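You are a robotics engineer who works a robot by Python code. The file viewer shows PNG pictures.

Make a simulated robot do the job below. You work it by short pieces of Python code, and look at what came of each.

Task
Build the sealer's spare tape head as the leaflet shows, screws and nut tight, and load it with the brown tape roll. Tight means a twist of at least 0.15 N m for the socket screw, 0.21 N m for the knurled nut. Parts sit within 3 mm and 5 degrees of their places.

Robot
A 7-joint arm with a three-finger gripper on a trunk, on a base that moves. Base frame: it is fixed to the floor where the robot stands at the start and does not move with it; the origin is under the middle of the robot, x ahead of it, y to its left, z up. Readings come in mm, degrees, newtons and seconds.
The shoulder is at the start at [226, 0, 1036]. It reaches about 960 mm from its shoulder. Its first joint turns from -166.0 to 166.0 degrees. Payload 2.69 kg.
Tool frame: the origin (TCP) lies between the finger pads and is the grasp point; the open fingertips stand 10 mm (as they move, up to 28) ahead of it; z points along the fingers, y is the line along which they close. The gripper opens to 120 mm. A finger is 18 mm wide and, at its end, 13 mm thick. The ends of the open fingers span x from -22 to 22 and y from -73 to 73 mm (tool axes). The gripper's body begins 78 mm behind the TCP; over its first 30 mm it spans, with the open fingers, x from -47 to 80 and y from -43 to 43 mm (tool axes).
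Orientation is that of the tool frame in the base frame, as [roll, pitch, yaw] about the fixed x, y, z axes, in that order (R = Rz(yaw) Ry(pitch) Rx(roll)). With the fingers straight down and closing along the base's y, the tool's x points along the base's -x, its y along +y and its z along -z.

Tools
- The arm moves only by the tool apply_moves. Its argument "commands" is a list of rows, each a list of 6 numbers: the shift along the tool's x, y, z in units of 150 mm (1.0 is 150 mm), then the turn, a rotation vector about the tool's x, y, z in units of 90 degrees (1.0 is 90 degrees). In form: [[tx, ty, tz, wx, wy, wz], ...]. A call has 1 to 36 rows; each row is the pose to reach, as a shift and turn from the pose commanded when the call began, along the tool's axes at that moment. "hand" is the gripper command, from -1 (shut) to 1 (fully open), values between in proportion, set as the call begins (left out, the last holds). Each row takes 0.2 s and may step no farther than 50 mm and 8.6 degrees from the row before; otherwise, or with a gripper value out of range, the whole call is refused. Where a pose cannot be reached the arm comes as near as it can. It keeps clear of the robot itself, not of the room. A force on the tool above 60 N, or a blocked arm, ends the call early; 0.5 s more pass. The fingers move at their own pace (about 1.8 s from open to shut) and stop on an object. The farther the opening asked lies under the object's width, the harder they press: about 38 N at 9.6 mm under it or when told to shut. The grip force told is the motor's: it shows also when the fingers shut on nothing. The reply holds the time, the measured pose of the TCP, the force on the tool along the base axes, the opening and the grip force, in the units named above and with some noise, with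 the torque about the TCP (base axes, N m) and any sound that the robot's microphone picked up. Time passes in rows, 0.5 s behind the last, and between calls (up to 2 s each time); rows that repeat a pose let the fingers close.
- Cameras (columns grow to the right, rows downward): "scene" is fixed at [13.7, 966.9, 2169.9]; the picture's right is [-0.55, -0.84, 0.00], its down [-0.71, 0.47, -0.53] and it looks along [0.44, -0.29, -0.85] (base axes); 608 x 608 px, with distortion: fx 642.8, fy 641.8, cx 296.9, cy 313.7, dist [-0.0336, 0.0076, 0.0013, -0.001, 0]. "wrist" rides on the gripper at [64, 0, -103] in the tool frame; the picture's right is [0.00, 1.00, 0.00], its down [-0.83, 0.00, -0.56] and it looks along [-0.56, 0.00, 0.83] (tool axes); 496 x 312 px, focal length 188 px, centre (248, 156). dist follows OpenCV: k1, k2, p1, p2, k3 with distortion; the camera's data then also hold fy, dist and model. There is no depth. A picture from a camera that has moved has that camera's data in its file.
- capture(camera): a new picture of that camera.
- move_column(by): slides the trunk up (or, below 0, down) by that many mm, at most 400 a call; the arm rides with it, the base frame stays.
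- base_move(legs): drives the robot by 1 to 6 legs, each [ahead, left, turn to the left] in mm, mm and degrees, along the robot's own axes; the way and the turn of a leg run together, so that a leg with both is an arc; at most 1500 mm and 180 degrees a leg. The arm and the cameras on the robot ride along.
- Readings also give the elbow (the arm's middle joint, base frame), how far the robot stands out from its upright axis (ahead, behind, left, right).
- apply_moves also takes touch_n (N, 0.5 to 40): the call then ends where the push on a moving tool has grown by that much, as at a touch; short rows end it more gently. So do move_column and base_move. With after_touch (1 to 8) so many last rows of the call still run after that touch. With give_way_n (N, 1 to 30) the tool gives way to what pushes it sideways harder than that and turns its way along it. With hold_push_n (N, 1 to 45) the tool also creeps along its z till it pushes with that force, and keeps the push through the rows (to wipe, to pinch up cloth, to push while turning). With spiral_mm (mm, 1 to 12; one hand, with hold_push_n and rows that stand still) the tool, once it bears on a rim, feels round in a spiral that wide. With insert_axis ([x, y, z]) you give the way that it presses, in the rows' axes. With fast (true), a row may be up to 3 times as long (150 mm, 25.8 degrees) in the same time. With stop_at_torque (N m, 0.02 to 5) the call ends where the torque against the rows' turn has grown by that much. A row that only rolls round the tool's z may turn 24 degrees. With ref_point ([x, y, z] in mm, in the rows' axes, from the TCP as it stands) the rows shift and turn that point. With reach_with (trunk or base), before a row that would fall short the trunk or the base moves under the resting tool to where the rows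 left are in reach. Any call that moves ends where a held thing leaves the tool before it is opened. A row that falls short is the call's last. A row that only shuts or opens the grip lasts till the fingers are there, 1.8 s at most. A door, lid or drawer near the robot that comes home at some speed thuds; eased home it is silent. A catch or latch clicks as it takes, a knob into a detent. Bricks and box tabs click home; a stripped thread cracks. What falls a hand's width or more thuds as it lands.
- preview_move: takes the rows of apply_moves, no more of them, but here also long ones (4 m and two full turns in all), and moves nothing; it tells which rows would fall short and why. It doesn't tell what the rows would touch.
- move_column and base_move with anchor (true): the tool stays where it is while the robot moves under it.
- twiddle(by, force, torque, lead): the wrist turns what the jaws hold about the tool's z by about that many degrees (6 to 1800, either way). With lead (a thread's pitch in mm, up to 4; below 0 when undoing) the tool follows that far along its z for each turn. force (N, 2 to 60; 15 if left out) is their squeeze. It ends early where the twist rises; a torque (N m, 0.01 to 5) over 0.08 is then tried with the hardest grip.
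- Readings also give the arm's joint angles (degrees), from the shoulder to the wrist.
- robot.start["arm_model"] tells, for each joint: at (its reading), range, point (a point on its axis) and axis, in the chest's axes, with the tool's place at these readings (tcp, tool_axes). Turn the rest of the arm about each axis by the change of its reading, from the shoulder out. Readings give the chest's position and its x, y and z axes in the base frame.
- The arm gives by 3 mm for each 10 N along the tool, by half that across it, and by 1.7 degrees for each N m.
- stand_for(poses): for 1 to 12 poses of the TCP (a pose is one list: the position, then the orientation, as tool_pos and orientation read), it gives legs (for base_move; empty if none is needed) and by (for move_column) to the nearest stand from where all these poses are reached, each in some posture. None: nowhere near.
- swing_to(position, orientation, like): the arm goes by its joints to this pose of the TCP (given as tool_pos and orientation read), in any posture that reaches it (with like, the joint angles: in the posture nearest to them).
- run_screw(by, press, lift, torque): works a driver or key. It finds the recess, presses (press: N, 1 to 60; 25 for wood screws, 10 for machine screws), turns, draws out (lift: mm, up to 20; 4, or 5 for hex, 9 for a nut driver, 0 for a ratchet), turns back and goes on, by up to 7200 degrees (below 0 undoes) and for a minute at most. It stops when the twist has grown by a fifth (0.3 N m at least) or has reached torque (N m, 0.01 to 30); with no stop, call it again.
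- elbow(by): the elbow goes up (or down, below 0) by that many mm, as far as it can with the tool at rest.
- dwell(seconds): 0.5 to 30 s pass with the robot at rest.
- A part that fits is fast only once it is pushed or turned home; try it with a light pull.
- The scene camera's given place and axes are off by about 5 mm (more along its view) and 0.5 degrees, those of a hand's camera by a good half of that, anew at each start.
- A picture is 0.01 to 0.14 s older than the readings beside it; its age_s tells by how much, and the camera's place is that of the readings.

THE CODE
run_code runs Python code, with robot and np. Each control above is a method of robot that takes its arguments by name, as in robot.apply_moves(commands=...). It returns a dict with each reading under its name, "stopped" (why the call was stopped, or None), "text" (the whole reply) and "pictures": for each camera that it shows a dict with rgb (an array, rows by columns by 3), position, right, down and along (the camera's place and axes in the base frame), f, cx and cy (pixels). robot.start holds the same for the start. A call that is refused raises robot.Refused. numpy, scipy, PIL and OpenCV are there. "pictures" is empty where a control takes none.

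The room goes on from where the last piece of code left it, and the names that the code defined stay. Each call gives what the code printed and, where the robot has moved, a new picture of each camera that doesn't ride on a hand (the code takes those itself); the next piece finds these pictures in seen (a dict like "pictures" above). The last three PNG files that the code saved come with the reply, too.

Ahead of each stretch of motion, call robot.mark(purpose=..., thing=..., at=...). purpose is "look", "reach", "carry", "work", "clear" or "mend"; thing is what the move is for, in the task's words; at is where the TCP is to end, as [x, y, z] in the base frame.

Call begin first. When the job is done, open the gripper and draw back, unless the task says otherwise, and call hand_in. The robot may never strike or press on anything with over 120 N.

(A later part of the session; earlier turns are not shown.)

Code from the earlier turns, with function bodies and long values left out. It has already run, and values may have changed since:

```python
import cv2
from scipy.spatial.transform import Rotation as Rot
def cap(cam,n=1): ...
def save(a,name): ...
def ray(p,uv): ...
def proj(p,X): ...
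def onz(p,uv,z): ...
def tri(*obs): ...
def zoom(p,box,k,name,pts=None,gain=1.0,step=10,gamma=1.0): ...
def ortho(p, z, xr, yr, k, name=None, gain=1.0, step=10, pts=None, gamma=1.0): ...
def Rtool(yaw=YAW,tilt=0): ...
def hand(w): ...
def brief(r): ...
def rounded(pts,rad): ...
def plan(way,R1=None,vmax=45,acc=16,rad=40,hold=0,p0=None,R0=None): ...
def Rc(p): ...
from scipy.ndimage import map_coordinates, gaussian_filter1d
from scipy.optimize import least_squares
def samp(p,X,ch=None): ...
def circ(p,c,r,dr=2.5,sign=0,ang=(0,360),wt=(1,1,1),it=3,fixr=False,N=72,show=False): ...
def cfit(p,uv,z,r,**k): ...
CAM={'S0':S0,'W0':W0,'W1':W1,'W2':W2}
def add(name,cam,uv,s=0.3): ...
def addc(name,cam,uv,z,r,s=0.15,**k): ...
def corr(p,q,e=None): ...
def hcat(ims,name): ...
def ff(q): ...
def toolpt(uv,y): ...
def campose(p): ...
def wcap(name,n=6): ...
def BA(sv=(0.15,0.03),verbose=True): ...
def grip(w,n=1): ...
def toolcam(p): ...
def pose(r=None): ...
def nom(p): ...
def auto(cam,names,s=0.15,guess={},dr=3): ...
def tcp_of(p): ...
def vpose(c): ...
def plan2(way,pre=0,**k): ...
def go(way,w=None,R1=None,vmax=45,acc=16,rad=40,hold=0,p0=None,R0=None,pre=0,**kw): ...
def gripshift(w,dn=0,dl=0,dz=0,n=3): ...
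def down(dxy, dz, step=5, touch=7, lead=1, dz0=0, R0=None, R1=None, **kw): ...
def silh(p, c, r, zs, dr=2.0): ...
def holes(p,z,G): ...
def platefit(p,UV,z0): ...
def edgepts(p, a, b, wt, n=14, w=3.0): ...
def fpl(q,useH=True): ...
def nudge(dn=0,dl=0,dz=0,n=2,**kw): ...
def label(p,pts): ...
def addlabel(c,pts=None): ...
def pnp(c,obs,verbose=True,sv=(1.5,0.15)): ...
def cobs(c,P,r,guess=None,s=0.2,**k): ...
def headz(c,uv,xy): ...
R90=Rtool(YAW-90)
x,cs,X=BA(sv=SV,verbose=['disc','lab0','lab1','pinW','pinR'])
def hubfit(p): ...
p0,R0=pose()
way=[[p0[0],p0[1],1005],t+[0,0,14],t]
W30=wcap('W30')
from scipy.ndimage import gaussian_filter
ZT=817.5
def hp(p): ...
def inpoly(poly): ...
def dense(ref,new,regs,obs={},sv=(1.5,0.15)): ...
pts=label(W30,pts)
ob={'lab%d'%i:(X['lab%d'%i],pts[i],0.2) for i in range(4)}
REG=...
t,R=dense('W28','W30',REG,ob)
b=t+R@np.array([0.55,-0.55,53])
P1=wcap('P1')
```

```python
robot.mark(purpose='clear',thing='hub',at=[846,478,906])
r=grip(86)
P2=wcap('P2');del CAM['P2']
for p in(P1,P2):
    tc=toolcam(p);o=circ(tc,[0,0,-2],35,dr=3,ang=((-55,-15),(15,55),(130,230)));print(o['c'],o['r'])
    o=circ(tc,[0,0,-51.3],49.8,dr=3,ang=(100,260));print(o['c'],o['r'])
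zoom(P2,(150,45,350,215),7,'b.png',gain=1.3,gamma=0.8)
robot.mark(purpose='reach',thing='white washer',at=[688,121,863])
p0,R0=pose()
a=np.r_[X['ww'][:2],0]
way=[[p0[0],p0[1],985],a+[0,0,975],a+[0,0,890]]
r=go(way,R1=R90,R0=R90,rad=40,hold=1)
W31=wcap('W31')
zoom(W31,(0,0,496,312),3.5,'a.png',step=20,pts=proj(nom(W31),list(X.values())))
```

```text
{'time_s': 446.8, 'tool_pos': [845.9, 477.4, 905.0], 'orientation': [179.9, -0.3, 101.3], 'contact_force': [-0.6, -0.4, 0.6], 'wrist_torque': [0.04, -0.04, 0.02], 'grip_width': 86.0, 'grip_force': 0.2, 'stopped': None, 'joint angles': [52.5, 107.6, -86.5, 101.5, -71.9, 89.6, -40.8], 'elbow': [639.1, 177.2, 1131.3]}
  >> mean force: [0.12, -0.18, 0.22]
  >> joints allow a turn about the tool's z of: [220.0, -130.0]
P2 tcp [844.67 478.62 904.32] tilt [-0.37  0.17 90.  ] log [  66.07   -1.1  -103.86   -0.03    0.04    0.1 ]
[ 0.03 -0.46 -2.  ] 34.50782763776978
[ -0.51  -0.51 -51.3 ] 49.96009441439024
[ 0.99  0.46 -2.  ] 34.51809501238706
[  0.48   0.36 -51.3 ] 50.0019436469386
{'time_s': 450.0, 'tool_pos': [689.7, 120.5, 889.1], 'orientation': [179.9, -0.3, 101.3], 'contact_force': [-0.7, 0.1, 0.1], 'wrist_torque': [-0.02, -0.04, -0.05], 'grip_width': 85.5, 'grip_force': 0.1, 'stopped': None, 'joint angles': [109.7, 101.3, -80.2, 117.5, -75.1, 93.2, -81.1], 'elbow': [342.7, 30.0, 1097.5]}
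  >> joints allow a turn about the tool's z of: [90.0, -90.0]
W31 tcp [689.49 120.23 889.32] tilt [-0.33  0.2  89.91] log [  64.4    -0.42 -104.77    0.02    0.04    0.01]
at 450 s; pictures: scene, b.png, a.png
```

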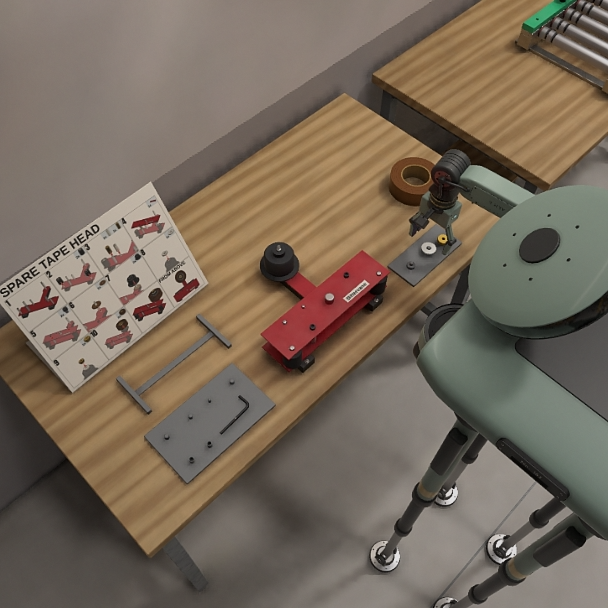

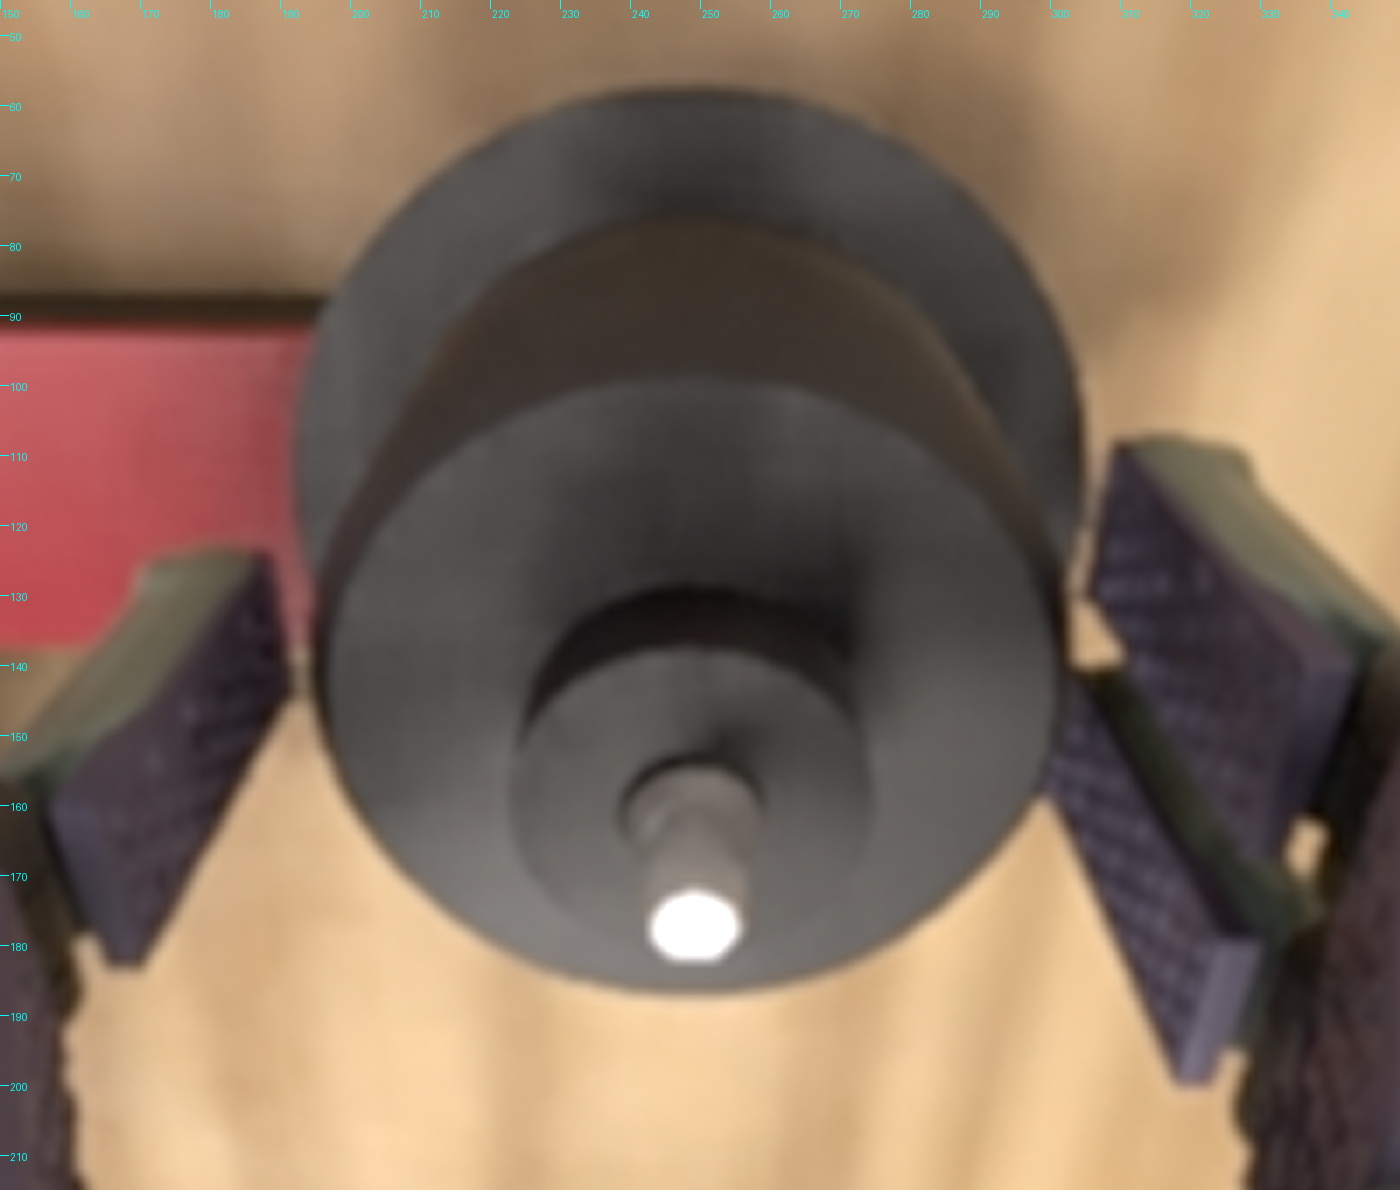

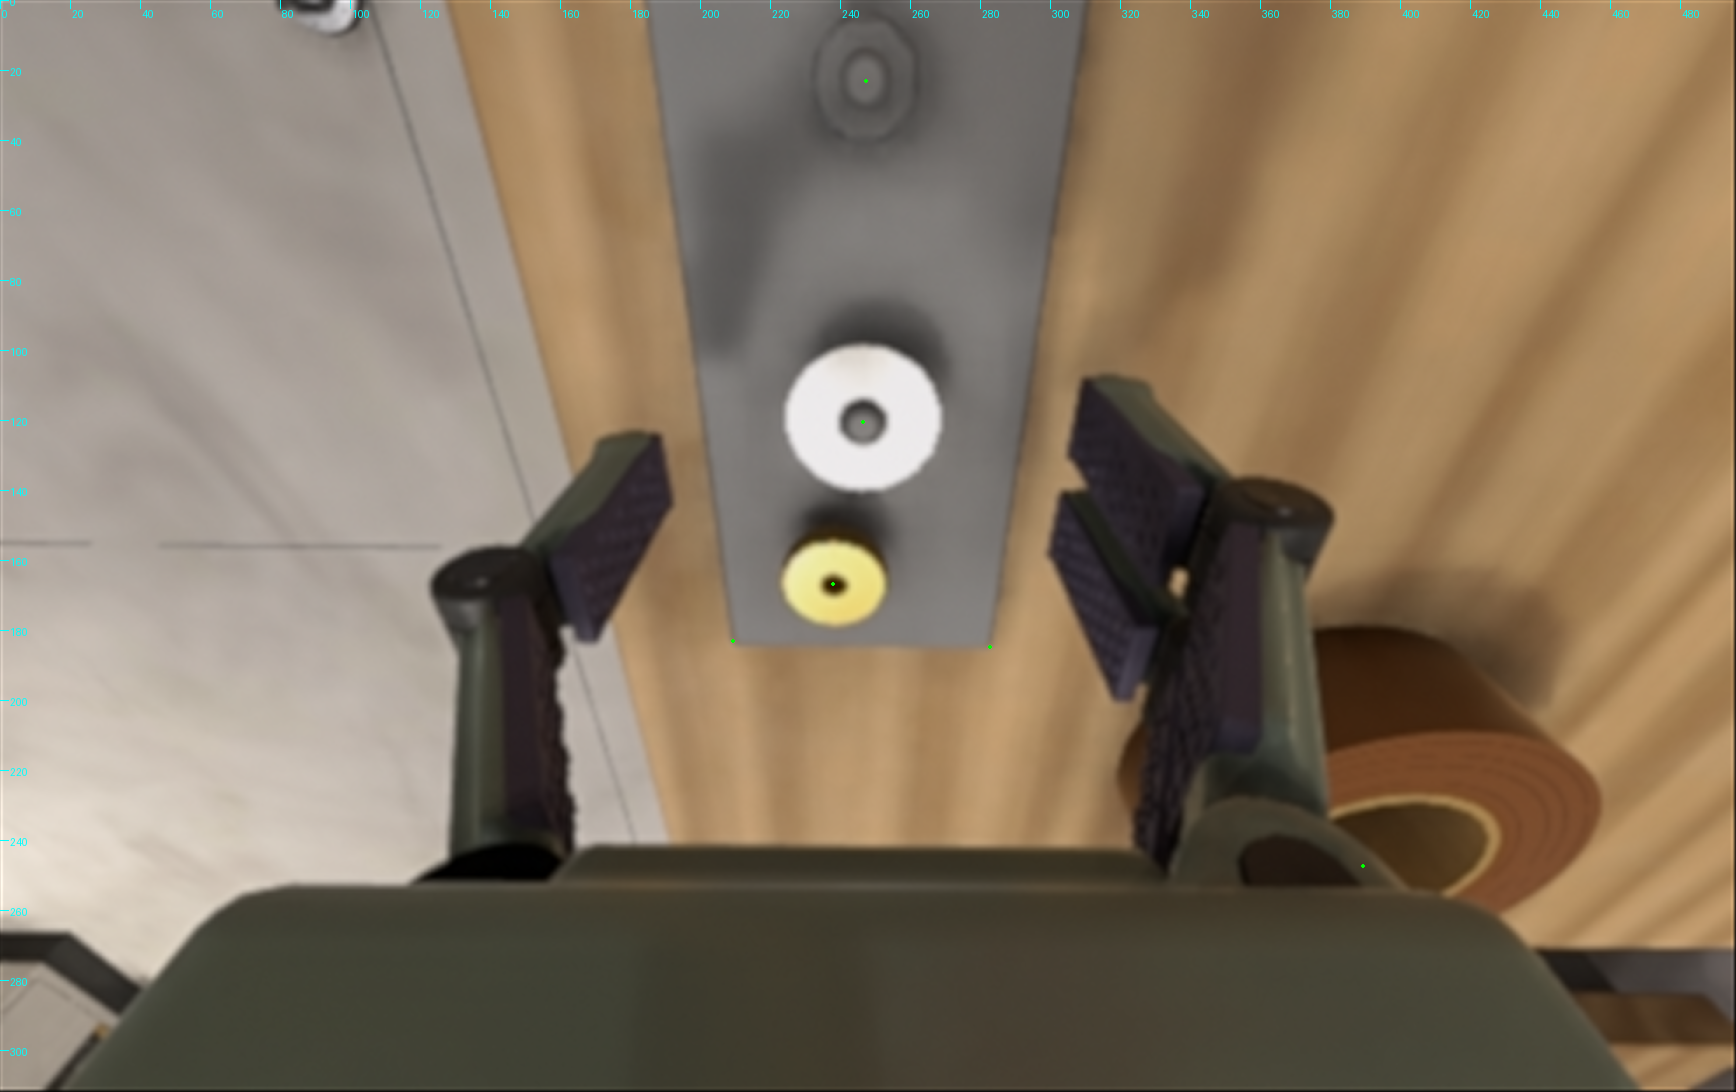

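```python
p0,R0=pnp('W31',{'ww':cobs('W31',X['ww'],19.3,sign=-1,dr=3),'nut':cobs('W31',X['nut'],3.2,sign=1,dr=2),'bw':(X['bw'],(247.3,22.3),1.0)},sv=(1.0,0.1))
a=X['ww']
r=go([[a[0],a[1],875],[a[0],a[1],a[2]+21]],w=52,p0=p0,R0=R90,R1=R90,acc=6,rad=5,hold=1)
G=wcap('G');del CAM['G']
o=circ(toolcam(G),[0,0,-21.5],19.3,dr=3,sign=-1);print(o['c'],o['r'],o['rms'])
zoom(G,(170,70,330,200),9,'b.png',gain=1.0,gamma=0.9)
```

```text
[246.52 120.6 ] r 19.59 rms 0.09
    [238.2  167.14] r 3.36 rms 0.06
W31 pose [689.49 120.37 888.68] [-0.34  0.21 89.92] corr [ 0.02 -0.17 -0.62  0.01  0.   -0.01] res {'ww': [0.0, 0.0], 'nut': [-0.1, -0.1], 'bw': [0.1, 0.5]}
{'time_s': 451.2, 'tool_pos': [688.3, 120.0, 861.8], 'orientation': [-180.0, -0.4, 101.2], 'contact_force': [0.7, 0.1, 0.2], 'wrist_torque': [0.0, 0.0, -0.01], 'grip_width': 51.6, 'grip_force': 0.1, 'stopped': None, 'joint angles': [110.0, 99.4, -83.2, 118.8, -78.1, 91.3, -80.7], 'elbow': [337.3, 26.9, 1082.8]}
  >> joints allow a turn about the tool's z of: [120.0, -90.0]
G tcp [686.8  120.93 860.24] tilt [-0.36  0.27 89.93] log [  65.89   -1.67 -102.94   -0.06    0.01   -0.07]
[  0.12  -0.05 -21.5 ] 19.552210198829336 0.08802570054211323
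at 451 s; pictures: scene, b.png
```

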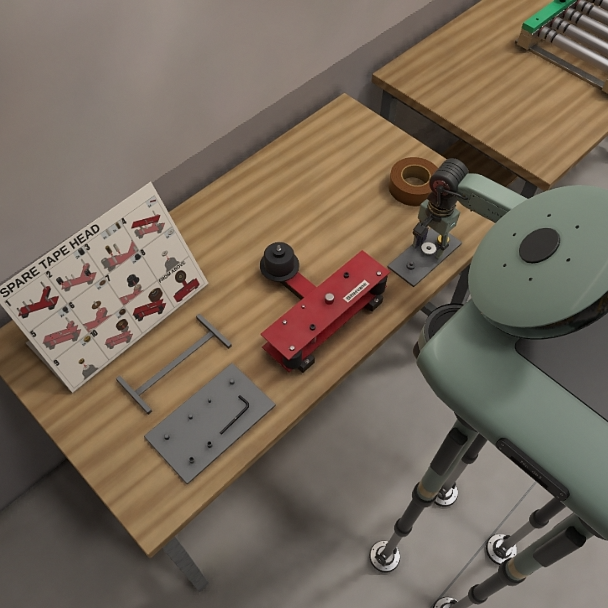

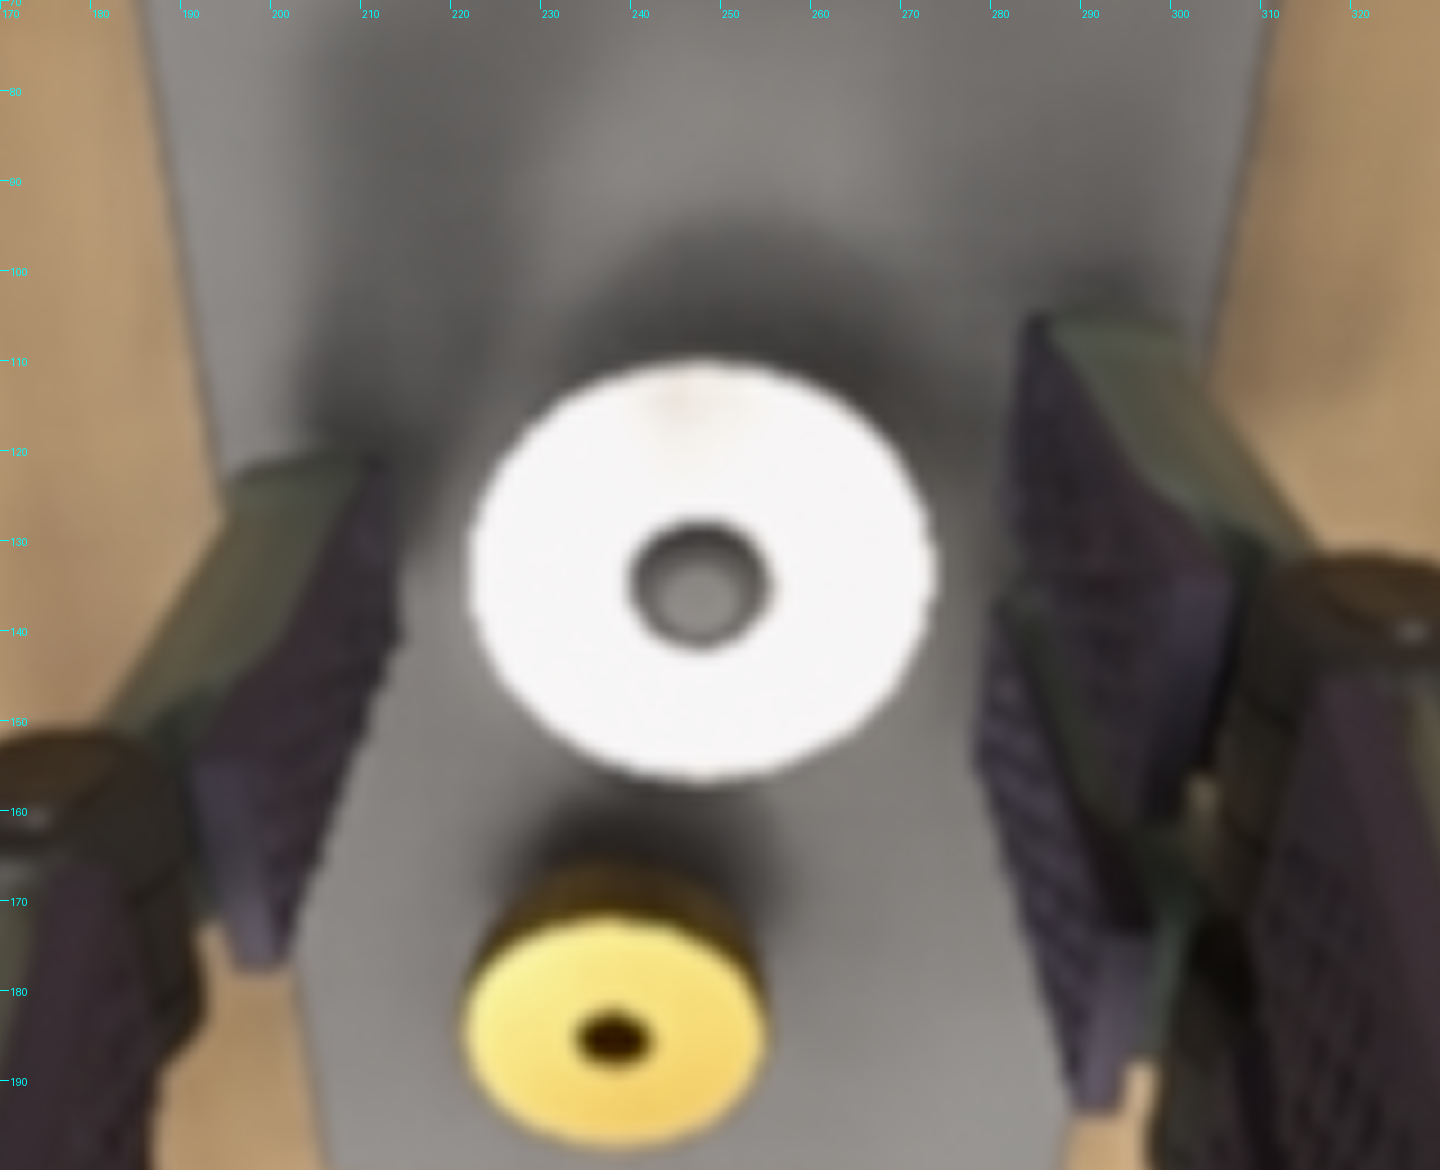

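```python
r=grip(30)
assert 35<r['grip_width']<41
robot.mark(purpose='carry',thing='white washer',at=[846,478,942])
p0,R0=pose()
t=np.array([845.3,478.3,968])
way=[[p0[0],p0[1],978],t+[0,0,12],t]
r=go(way,R1=R90,R0=R90,rad=60,hold=2)
W32=wcap('W32')
zoom(W32,(0,0,496,312),3.5,'a.png',step=20,gain=1.2,gamma=0.8,pts=proj(nom(W32),list(X.values())))
zoom(W32,(190,50,310,170),11,'b.png',gain=1.2,gamma=0.8)
```

```text
{'time_s': 452.1, 'tool_pos': [688.3, 119.9, 861.8], 'orientation': [-180.0, -0.4, 101.2], 'contact_force': [-0.5, -0.7, 0.3], 'wrist_torque': [-0.02, 0.0, 0.0], 'grip_width': 36.8, 'grip_force': 22.8, 'stopped': None, 'joint angles': [110.0, 99.4, -83.2, 118.8, -78.2, 91.3, -80.7], 'elbow': [337.3, 26.9, 1082.8]}
  >> mean force: [0.04, -0.12, -0.05]
  >> joints allow a turn about the tool's z of: [120.0, -90.0]
{'time_s': 455.2, 'tool_pos': [846.2, 478.4, 970.4], 'orientation': [-180.0, -0.4, 101.2], 'contact_force': [-0.5, -0.7, 0.0], 'wrist_torque': [-0.03, 0.01, -0.01], 'grip_width': 36.8, 'grip_force': 22.4, 'stopped': None, 'joint angles': [52.3, 112.3, -81.6, 97.0, -66.6, 94.8, -42.7], 'elbow': [631.1, 191.2, 1160.1]}
  >> mean force: [0.57, 0.22, -1.1]
  >> joints allow a turn about the tool's z of: [220.0, -130.0]
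W32 tcp [845.09 477.35 969.77] tilt [-0.3   0.16 89.94] log [  64.07   -1.73 -103.76   -0.09   -0.1    -0.06]
at 455 s; pictures: scene, a.png, b.png
```

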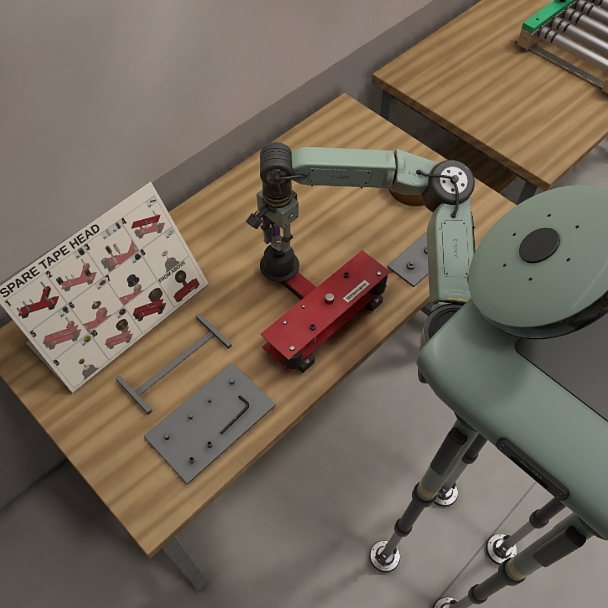

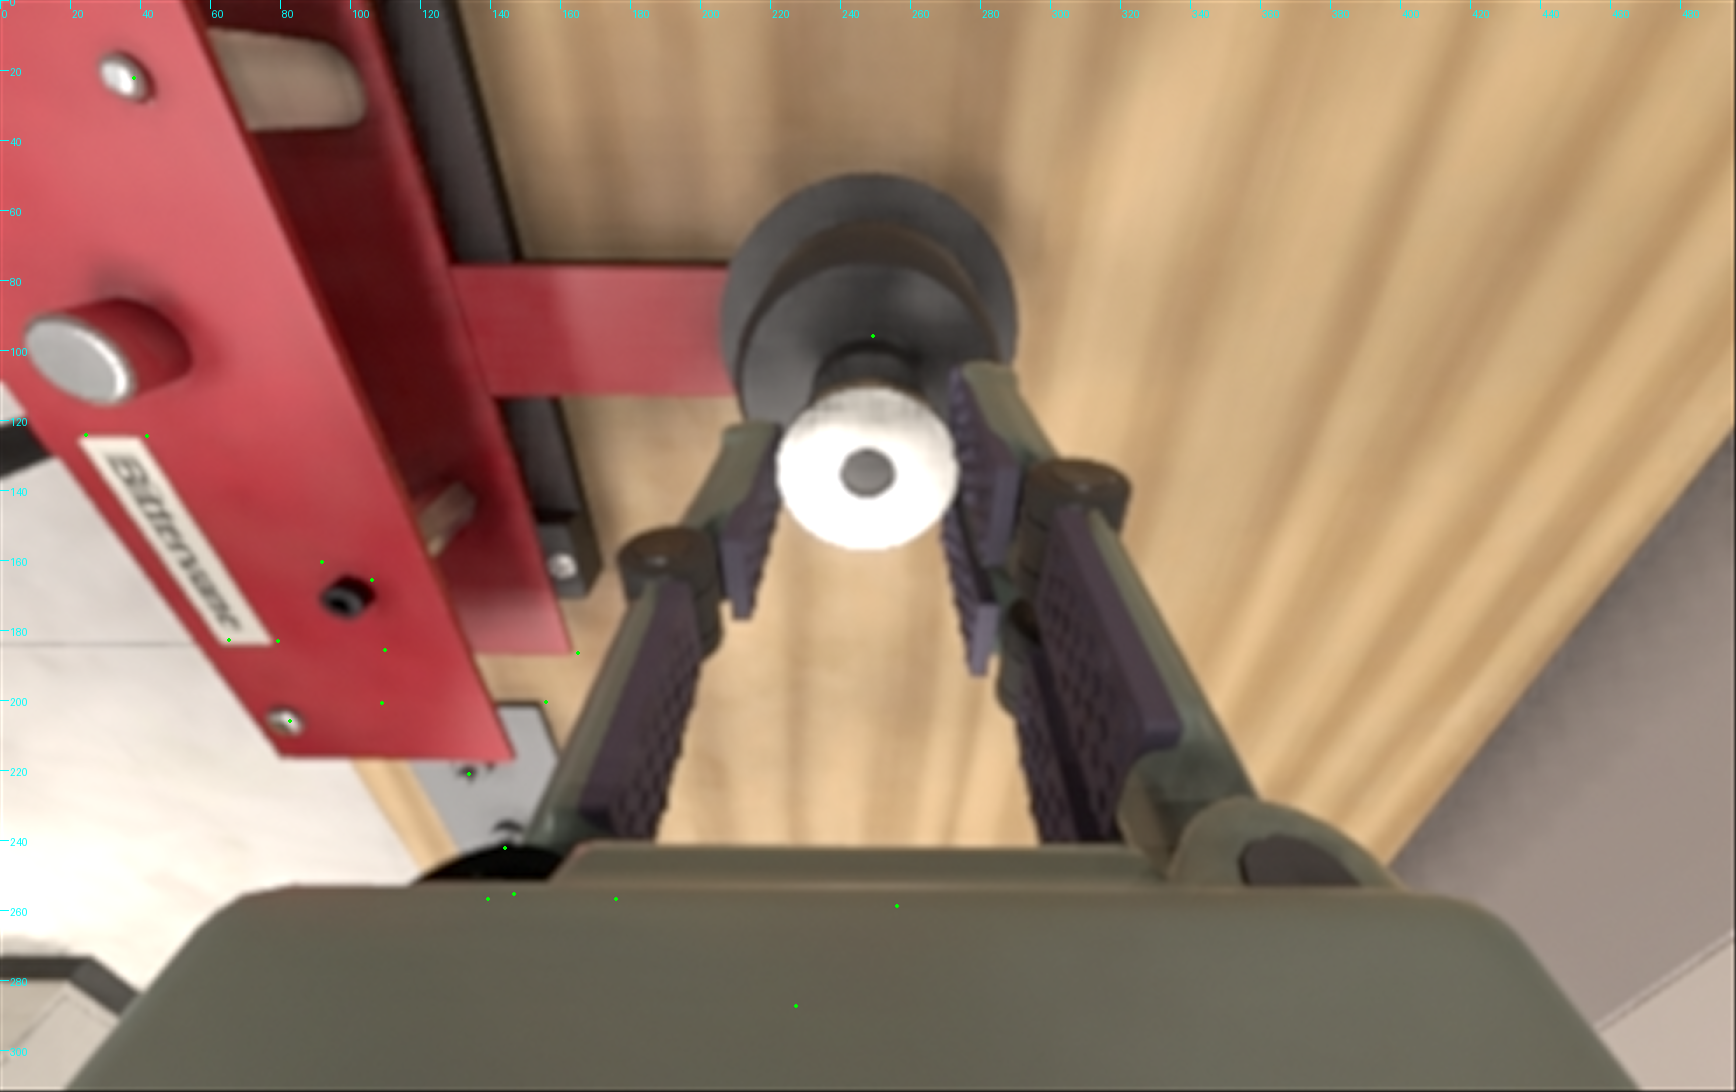

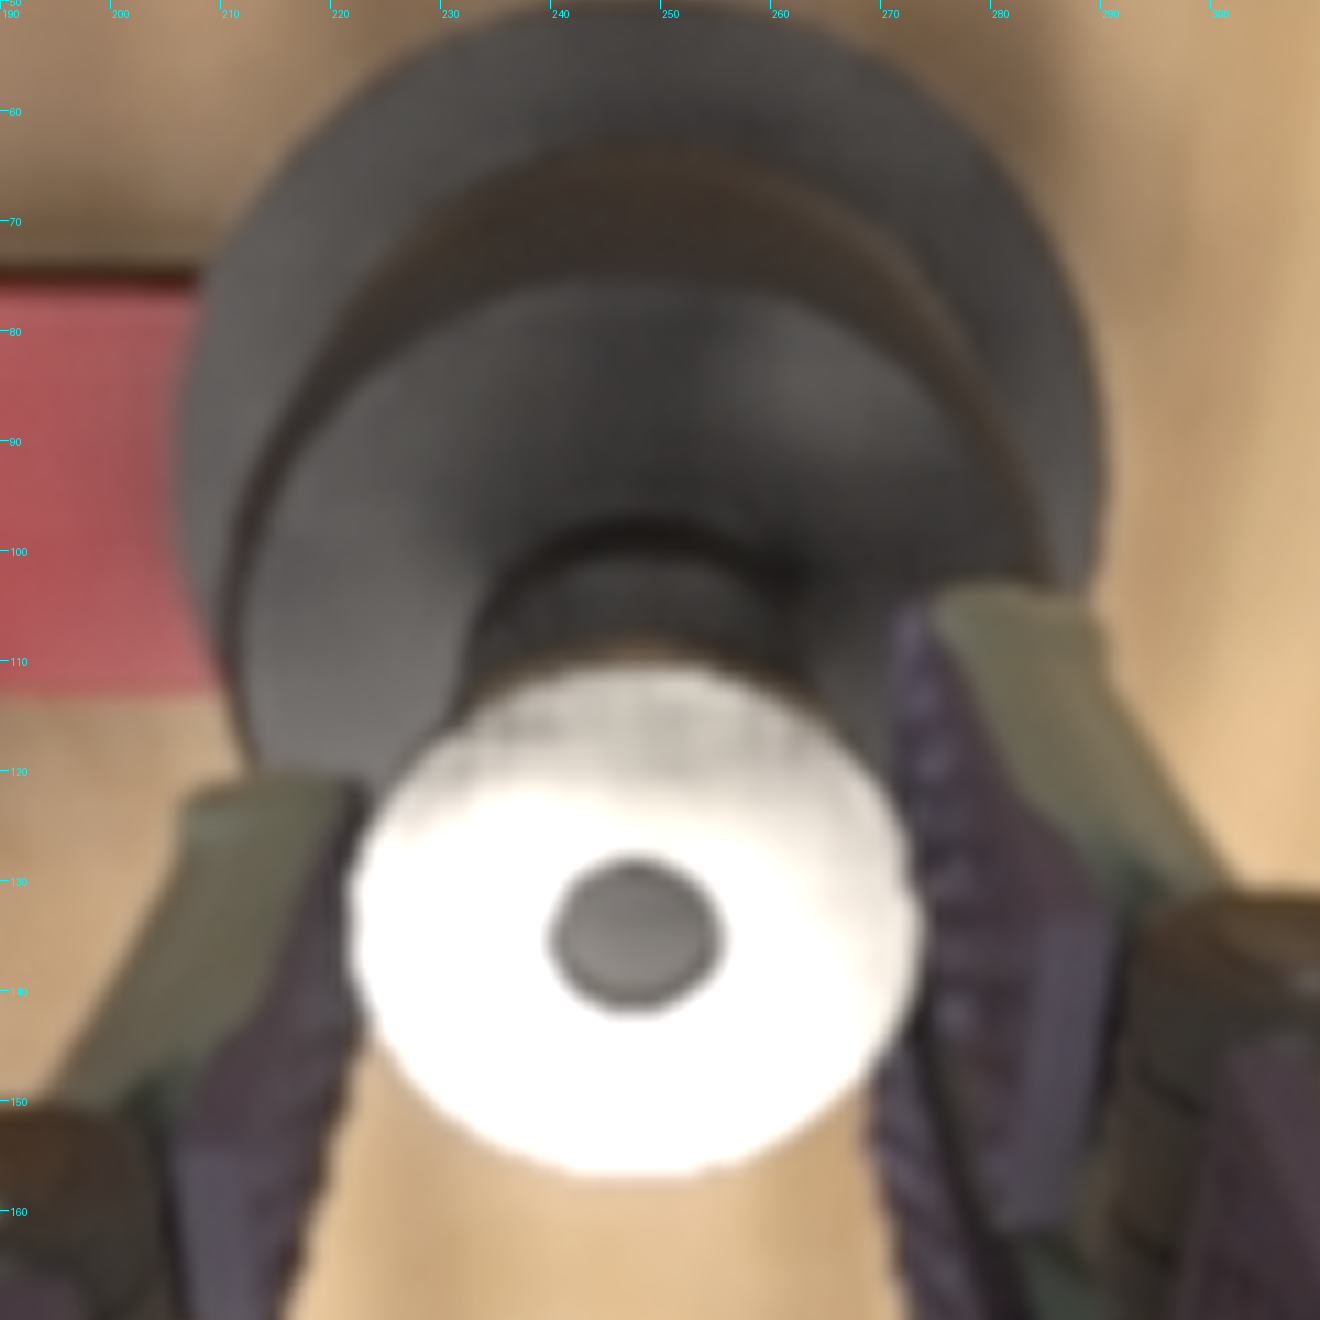

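```python
print(pose())
```

```text
(array([845.64, 477.88, 970.08]), array([[-0.19,  0.98, -0.  ],
       [ 0.98,  0.19,  0.01],
       [ 0.01,  0.  , -1.  ]]))
at 455 s; pictures: none, as the robot has not moved
```

```python
W32=CAM['W32']
t,R=dense('W28','W32',REG)
tc=toolcam(W32)
r_=circ(tc,[0,0,-117],50,ang=(100,260)); print(r_['c'],r_['r'],r_['rms'],r_['n'])
zoom(W32,(148,60,348,230),5,'a.png',pts=proj(tc,r_['E']))
zoom(W32,(0,0,496,312),2,'b.png',step=50)
print(list(X.keys())); print(X['disc'],X['nut'],X['tape'])
```

```text
W32 pose [846.19 477.51 968.63] [-0.12  0.5  -0.07] corr [ 1.11 -0.53 -0.89  0.21  0.01  0.01] rms 0.3102291263069287 [0.13 0.12 0.06 0.03 0.02 0.02]
[   0.25   -0.1  -117.  ] 49.962404001752404 0.0789099314772983 71
['rolB', 'rolA', 'white', 'brass', 'stL', 'stR', 'nut', 'ww', 'tape', 'hub', 'c1', 'c2', 'c3', 'c4', 'keydot', 'hsR', 'hL', 'pinL', 'pinBr', 'pinW', 'pinR', 'knob', 'k3', 'k2', 'hR', 'hsL', 'hW', 'hBr', 'disc', 'fL', 'fR', 's2', 's1', 'lab0', 'lab1', 'lab2', 'lab3', 'bw', 't0', 't1', 't2', 't3']
[846.51 478.31 846.07] [689.87  69.43 841.14] [890.53   4.26 865.34]
at 455 s; pictures: a.png, b.png
```

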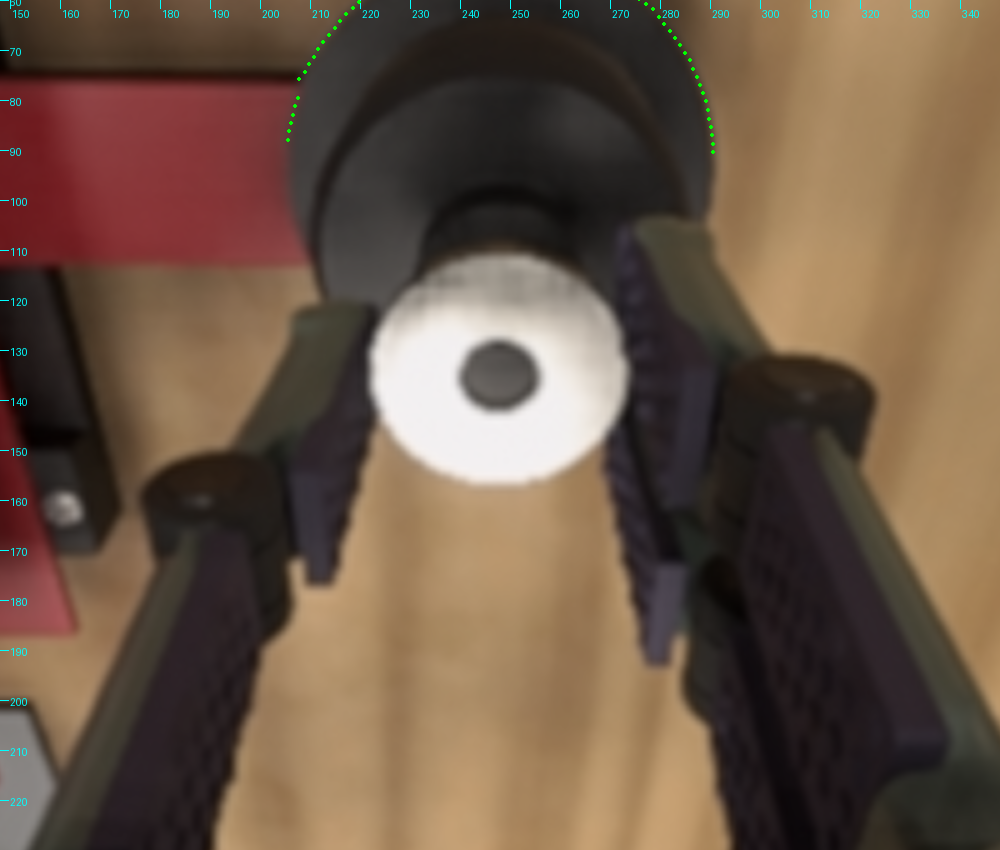

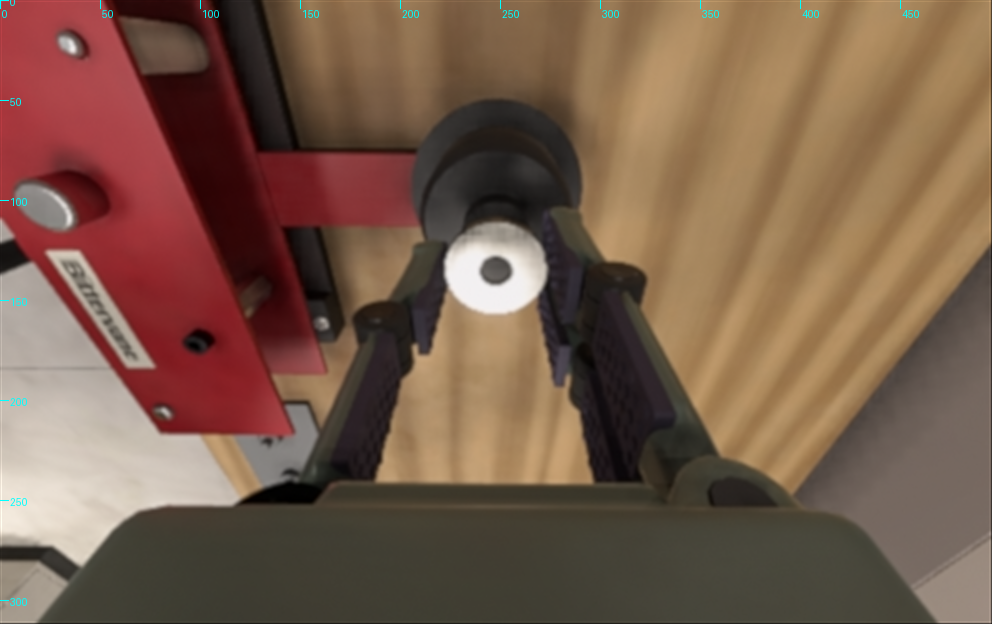

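```python
robot.mark(purpose='carry',thing='white washer',at=[846.2,478.4,942])
r=down((0.0,0.5),32,step=2.5,R0=R90,touch=4,lead=0)
print(r['text'])
W33=wcap('W33')
t,R=dense('W28','W33',REG)
zoom(W33,(148,60,348,230),5,'a.png')
```

```text
{'time_s': 458.3, 'tool_pos': [846.7, 478.4, 944.0], 'orientation': [180.0, -0.2, 101.3], 'contact_force': [-0.8, 0.1, 0.6], 'wrist_torque': [-0.02, -0.02, -0.01], 'grip_width': 36.8, 'grip_force': 22.7, 'stopped': "stopped in row 13: the force on the tool changed by as much as was asked; the commanded pose now lies on the row's line, as far along as the tool got", 'joint angles': [52.5, 110.5, -83.5, 99.0, -68.6, 92.5, -41.9], 'elbow': [634.4, 183.3, 1150.1]}
  >> joints allow a turn about the tool's z of: [220.0, -130.0]
  >> stopped in row 13: the force on the tool changed by as much as was asked; the commanded pose now lies on the row's line, as far along as the tool got
time_s: 458.3
tool_pos: [846.7, 478.4, 944.0]
orientation: [180.0, -0.2, 101.3]
contact_force: [-0.8, 0.1, 0.6]
wrist_torque: [-0.02, -0.02, -0.01]
grip_width: 36.8
grip_force: 22.7
joint angles: [52.5, 110.5, -83.5, 99.0, -68.6, 92.5, -41.9]
elbow: [634.4, 183.3, 1150.1]
joints allow a turn about the tool's z of: [220.0, -130.0]
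trunk travel left (down, up): [-596.0, 17.0]
robot x, y, heading: [136.0, 335.6, 11.0]
stands out: [773.0, 306.0, 306.0, 319.0]
chest position: [262.3, 362.5, 1018.7]
chest axes: [[0.9815, 0.1913, 0.0001], [-0.1913, 0.9815, 0.0], [-0.0001, 0.0, 1.0]]
stopped in row 13: the force on the tool changed by as much as was asked; the commanded pose now lies on the row's line, as far along as the tool got
W33 tcp [846.64 477.19 941.54] tilt [-0.33  0.18 89.97] log [  63.29   -0.58 -102.18   -0.09    0.12    0.07]
W33 pose [844.94 476.94 942.05] [-0.37  0.67 -0.15] corr [-2.23 -1.29  0.9   0.39 -0.21  0.13] rms 1.4849782380943162 [0.16 0.17 0.09 0.04 0.02 0.02]
at 458 s; pictures: scene, a.png
```

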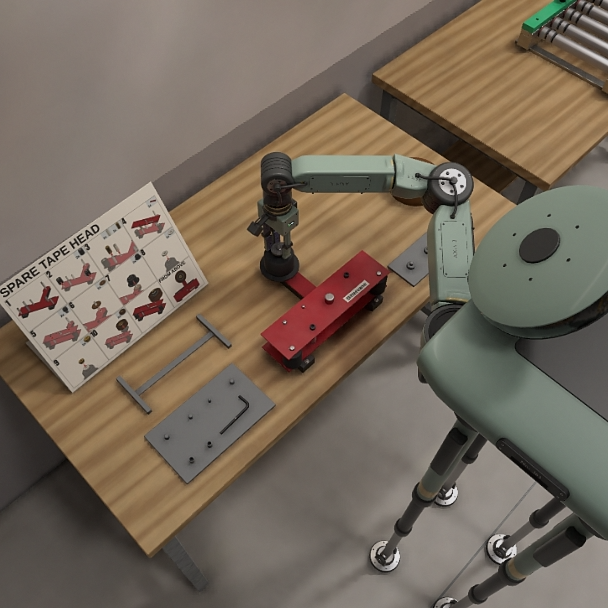

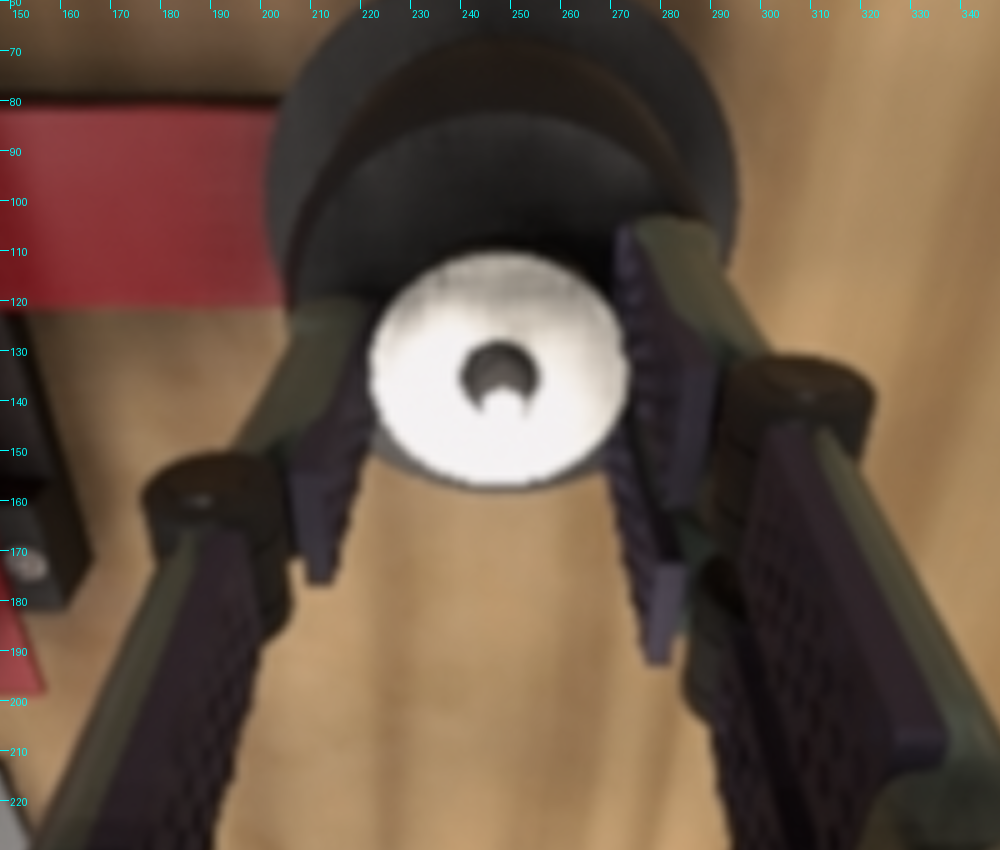

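```python
W33=wcap('W33',12)
tc=toolcam(W33)
a=zoom(W33,(228,115,268,160),20,None,step=5)
b=zoom(W32,(228,115,268,160),20,None,step=5)
hcat([a,b],'a.png') if True else None
for z in (-88,-89,-90,-91):
    r_=circ(tc,[0,0,z],50,ang=(100,260)); print(z,r_['c'],r_['r'],r_['rms'],r_['n'])
tc2=toolcam(W32)
for z in (-115,-116,-117,-118):
    r_=circ(tc2,[0,0,z],50,ang=(100,260)); print(z,r_['c'],r_['r'],r_['rms'],r_['n'])
for c in (tc,tc2):
    r_=circ(c,[0,0,-21.5],19.5,dr=1.5,ang=[(-50,50),(130,230)]); print(r_['c'],r_['r'],r_['rms'],r_['n'])
    r_=circ(c,[0,0,-21.5],6,dr=1.5,ang=(90,270)); print(r_['c'],r_['r'],r_['rms'],r_['n'])
```

```text
W33 tcp [846.64 477.19 941.54] tilt [-0.33  0.18 89.97] log [  63.29   -0.58 -102.18   -0.09    0.12    0.07]
-88 [ -0.51   0.03 -88.  ] 49.36684407448038 0.08227034913739503 72
-89 [ -0.15   0.03 -89.  ] 49.623422218513724 0.080588353345739 72
-90 [  0.2    0.04 -90.  ] 49.88204601962155 0.07970600742362066 72
-91 [  0.52   0.04 -91.  ] 50.13302168504314 0.08176202129314447 72
-115 [  -0.35   -0.09 -115.  ] 49.509054625182586 0.0786935615991382 71
-116 [  -0.05   -0.09 -116.  ] 49.737844217910734 0.0786942889664104 71
-117 [   0.25   -0.1  -117.  ] 49.962404001752404 0.0789099314772983 71
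-118 [   0.55   -0.09 -118.  ] 50.185336523926814 0.07808674696663225 71
[  0.43  -0.16 -21.5 ] 19.683696461565138 0.05227411881294833 72
[  0.17  -0.08 -21.5 ] 5.806326897549283 0.04798763109998605 72
[  0.42  -0.19 -21.5 ] 19.53463655562753 0.08330071713076674 72
[  0.17  -0.13 -21.5 ] 5.9368179258157525 0.049368640414204634 72
at 458 s; pictures: a.png
```

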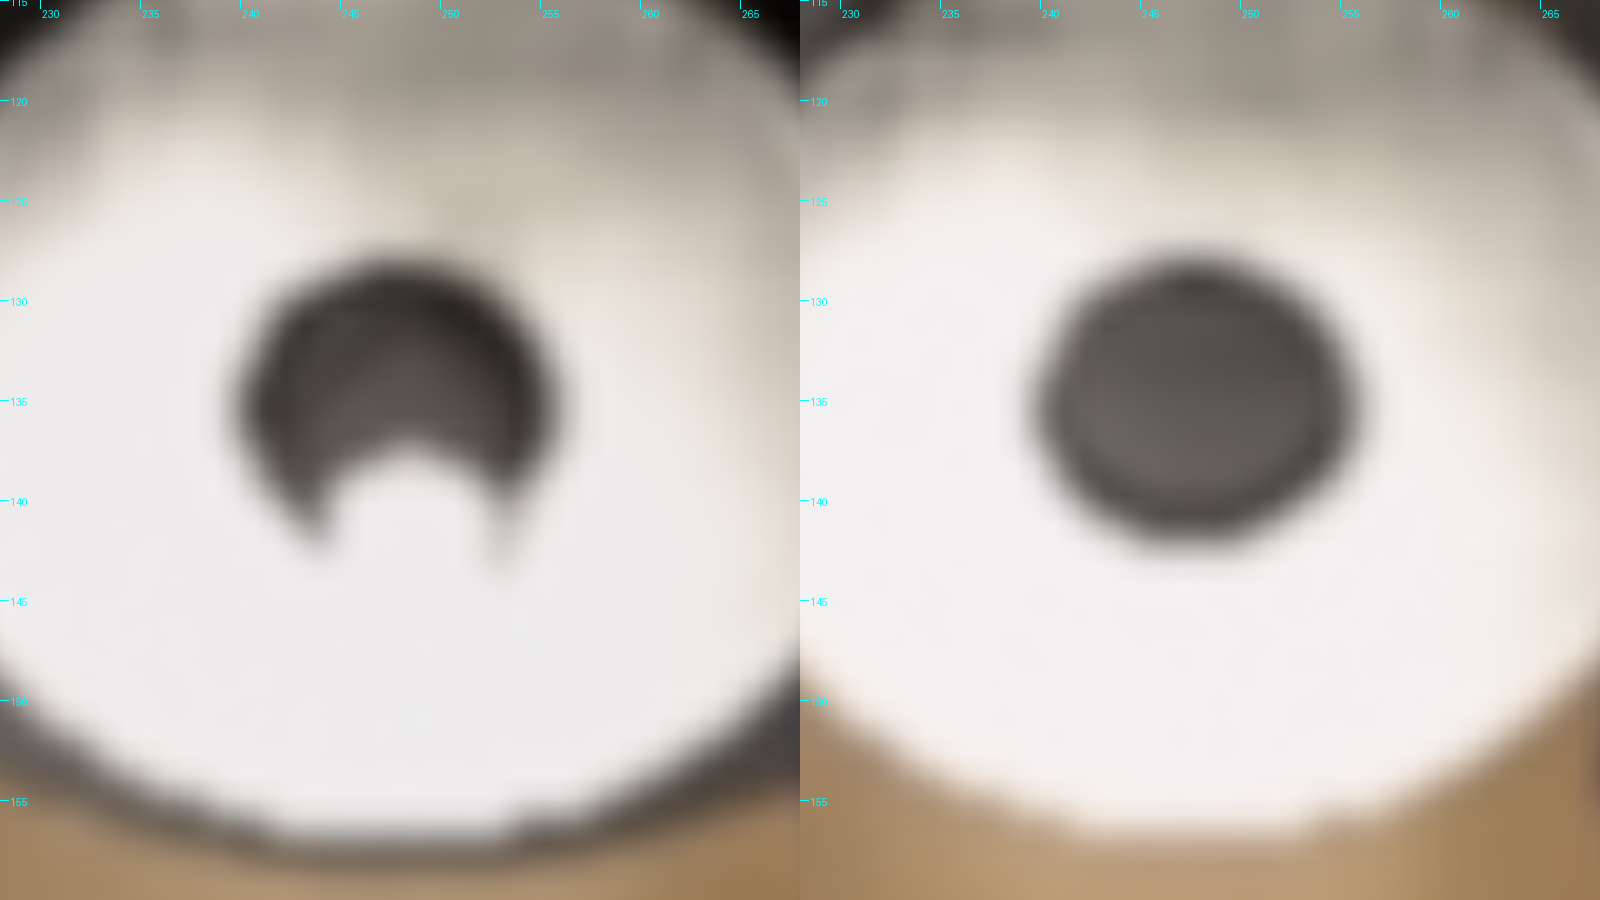

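```python
print([k for k in CAM][-10:], [k for k in cs][-10:])
ims=[]
for k in ('W29','W30','W31'):
    if k in CAM:
        p=cs.get(k,nom(CAM[k])); uv=proj(p,X['nut']); print(k,uv,CAM[k]['tcp'],Rot.from_matrix(CAM[k]['R']).as_euler('xyz',degrees=True))
        u,v=uv
        if 0<u<496 and 0<v<312: ims.append(zoom(CAM[k],(u-35,v-40,u+35,v+35),8,None,pts=uv,gamma=0.8))
hcat(ims,'a.png')
```

```text
['W24', 'W25', 'W26', 'W27', 'W28', 'W29', 'W30', 'W31', 'W32', 'W33'] ['W23', 'W24', 'W25', 'W26', 'W27', 'W28', 'W30', 'W31', 'W32', 'W33']
W29 [ -3.82 192.22] [922.28 186.59 869.98] [179.99  -0.29 101.2 ]
W30 [149.95 244.32] [846.9  476.39 996.51] [179.95  -0.43 101.29]
W31 [238.15 167.08] [689.49 120.23 889.32] [179.92  -0.34 101.29]
at 458 s; pictures: a.png
```

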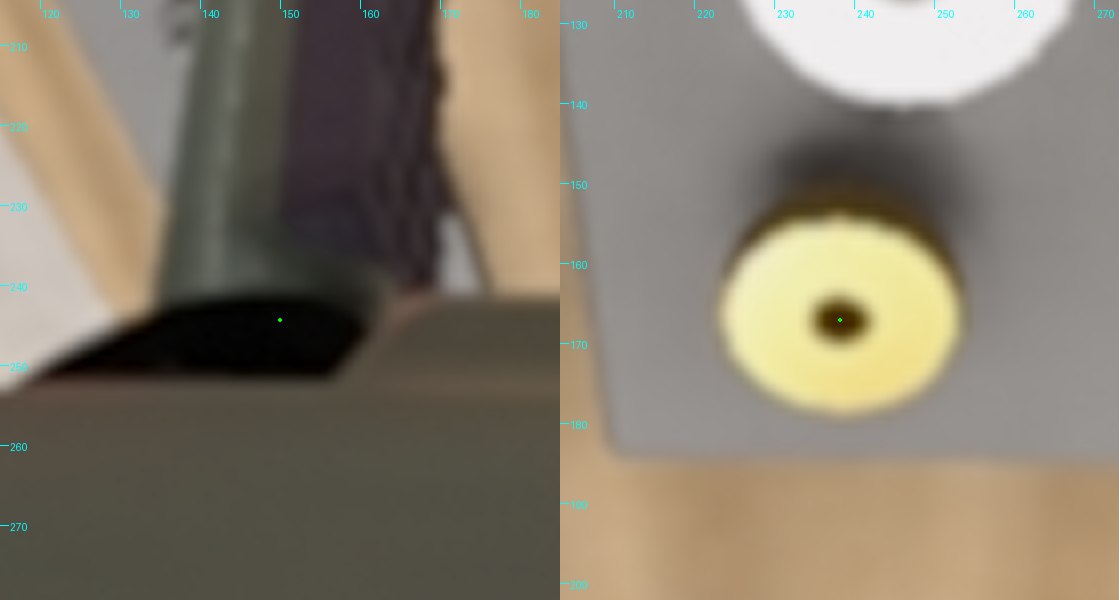

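```python
robot.mark(purpose='clear',thing='white washer',at=[846.5,478.3,975])
grip(50)
W34=wcap('W34')
zoom(W34,(188,80,308,190),6,'a.png')
robot.mark(purpose='reach',thing='knurled nut',at=[690,69.6,861])
p0,_=pose()
r=go([p0+[0,0,38],[775,290,982],[690,70.3,930],[690,70.3,888]],R1=R90,R0=R90,rad=28,hold=1)
W35=wcap('W35')
zoom(W35,(188,70,308,180),7,'b.png',pts=proj(nom(W35),X['nut']),gamma=0.8)
zoom(W35,(0,0,496,312),2,'c.png',step=50)
```

```text
{'time_s': 459.1, 'tool_pos': [844.6, 478.5, 944.7], 'orientation': [180.0, -0.2, 101.3], 'contact_force': [0.1, -0.1, -0.8], 'wrist_torque': [-0.03, 0.01, 0.01], 'grip_width': 49.7, 'grip_force': 0.1, 'stopped': None, 'joint angles': [52.5, 110.5, -83.5, 99.2, -68.5, 92.5, -41.8], 'elbow': [634.4, 183.3, 1150.1]}
  >> mean force: [0.09, -0.56, 0.3]
  >> joints allow a turn about the tool's z of: [220.0, -130.0]
W34 tcp [844.23 477.73 941.98] tilt [-0.35  0.09 90.02] log [  63.86   -0.87 -101.88   -0.17    0.08    0.12]
{'time_s': 462.3, 'tool_pos': [690.2, 71.9, 887.3], 'orientation': [179.9, -0.4, 101.4], 'contact_force': [-0.3, -0.1, -0.8], 'wrist_torque': [-0.02, -0.01, -0.02], 'grip_width': 49.7, 'grip_force': 0.0, 'stopped': None, 'joint angles': [110.7, 98.1, -79.8, 111.1, -78.3, 96.4, -88.4], 'elbow': [334.5, 23.5, 1073.4]}
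  >> joints allow a turn about the tool's z of: [140.0, -80.0]
W35 tcp [689.54  71.77 885.3 ] tilt [-0.37  0.19 89.91] log [  64.77   -0.78 -102.45   -0.01   -0.04    0.11]
at 462 s; pictures: scene, a.png, b.png, c.png
```

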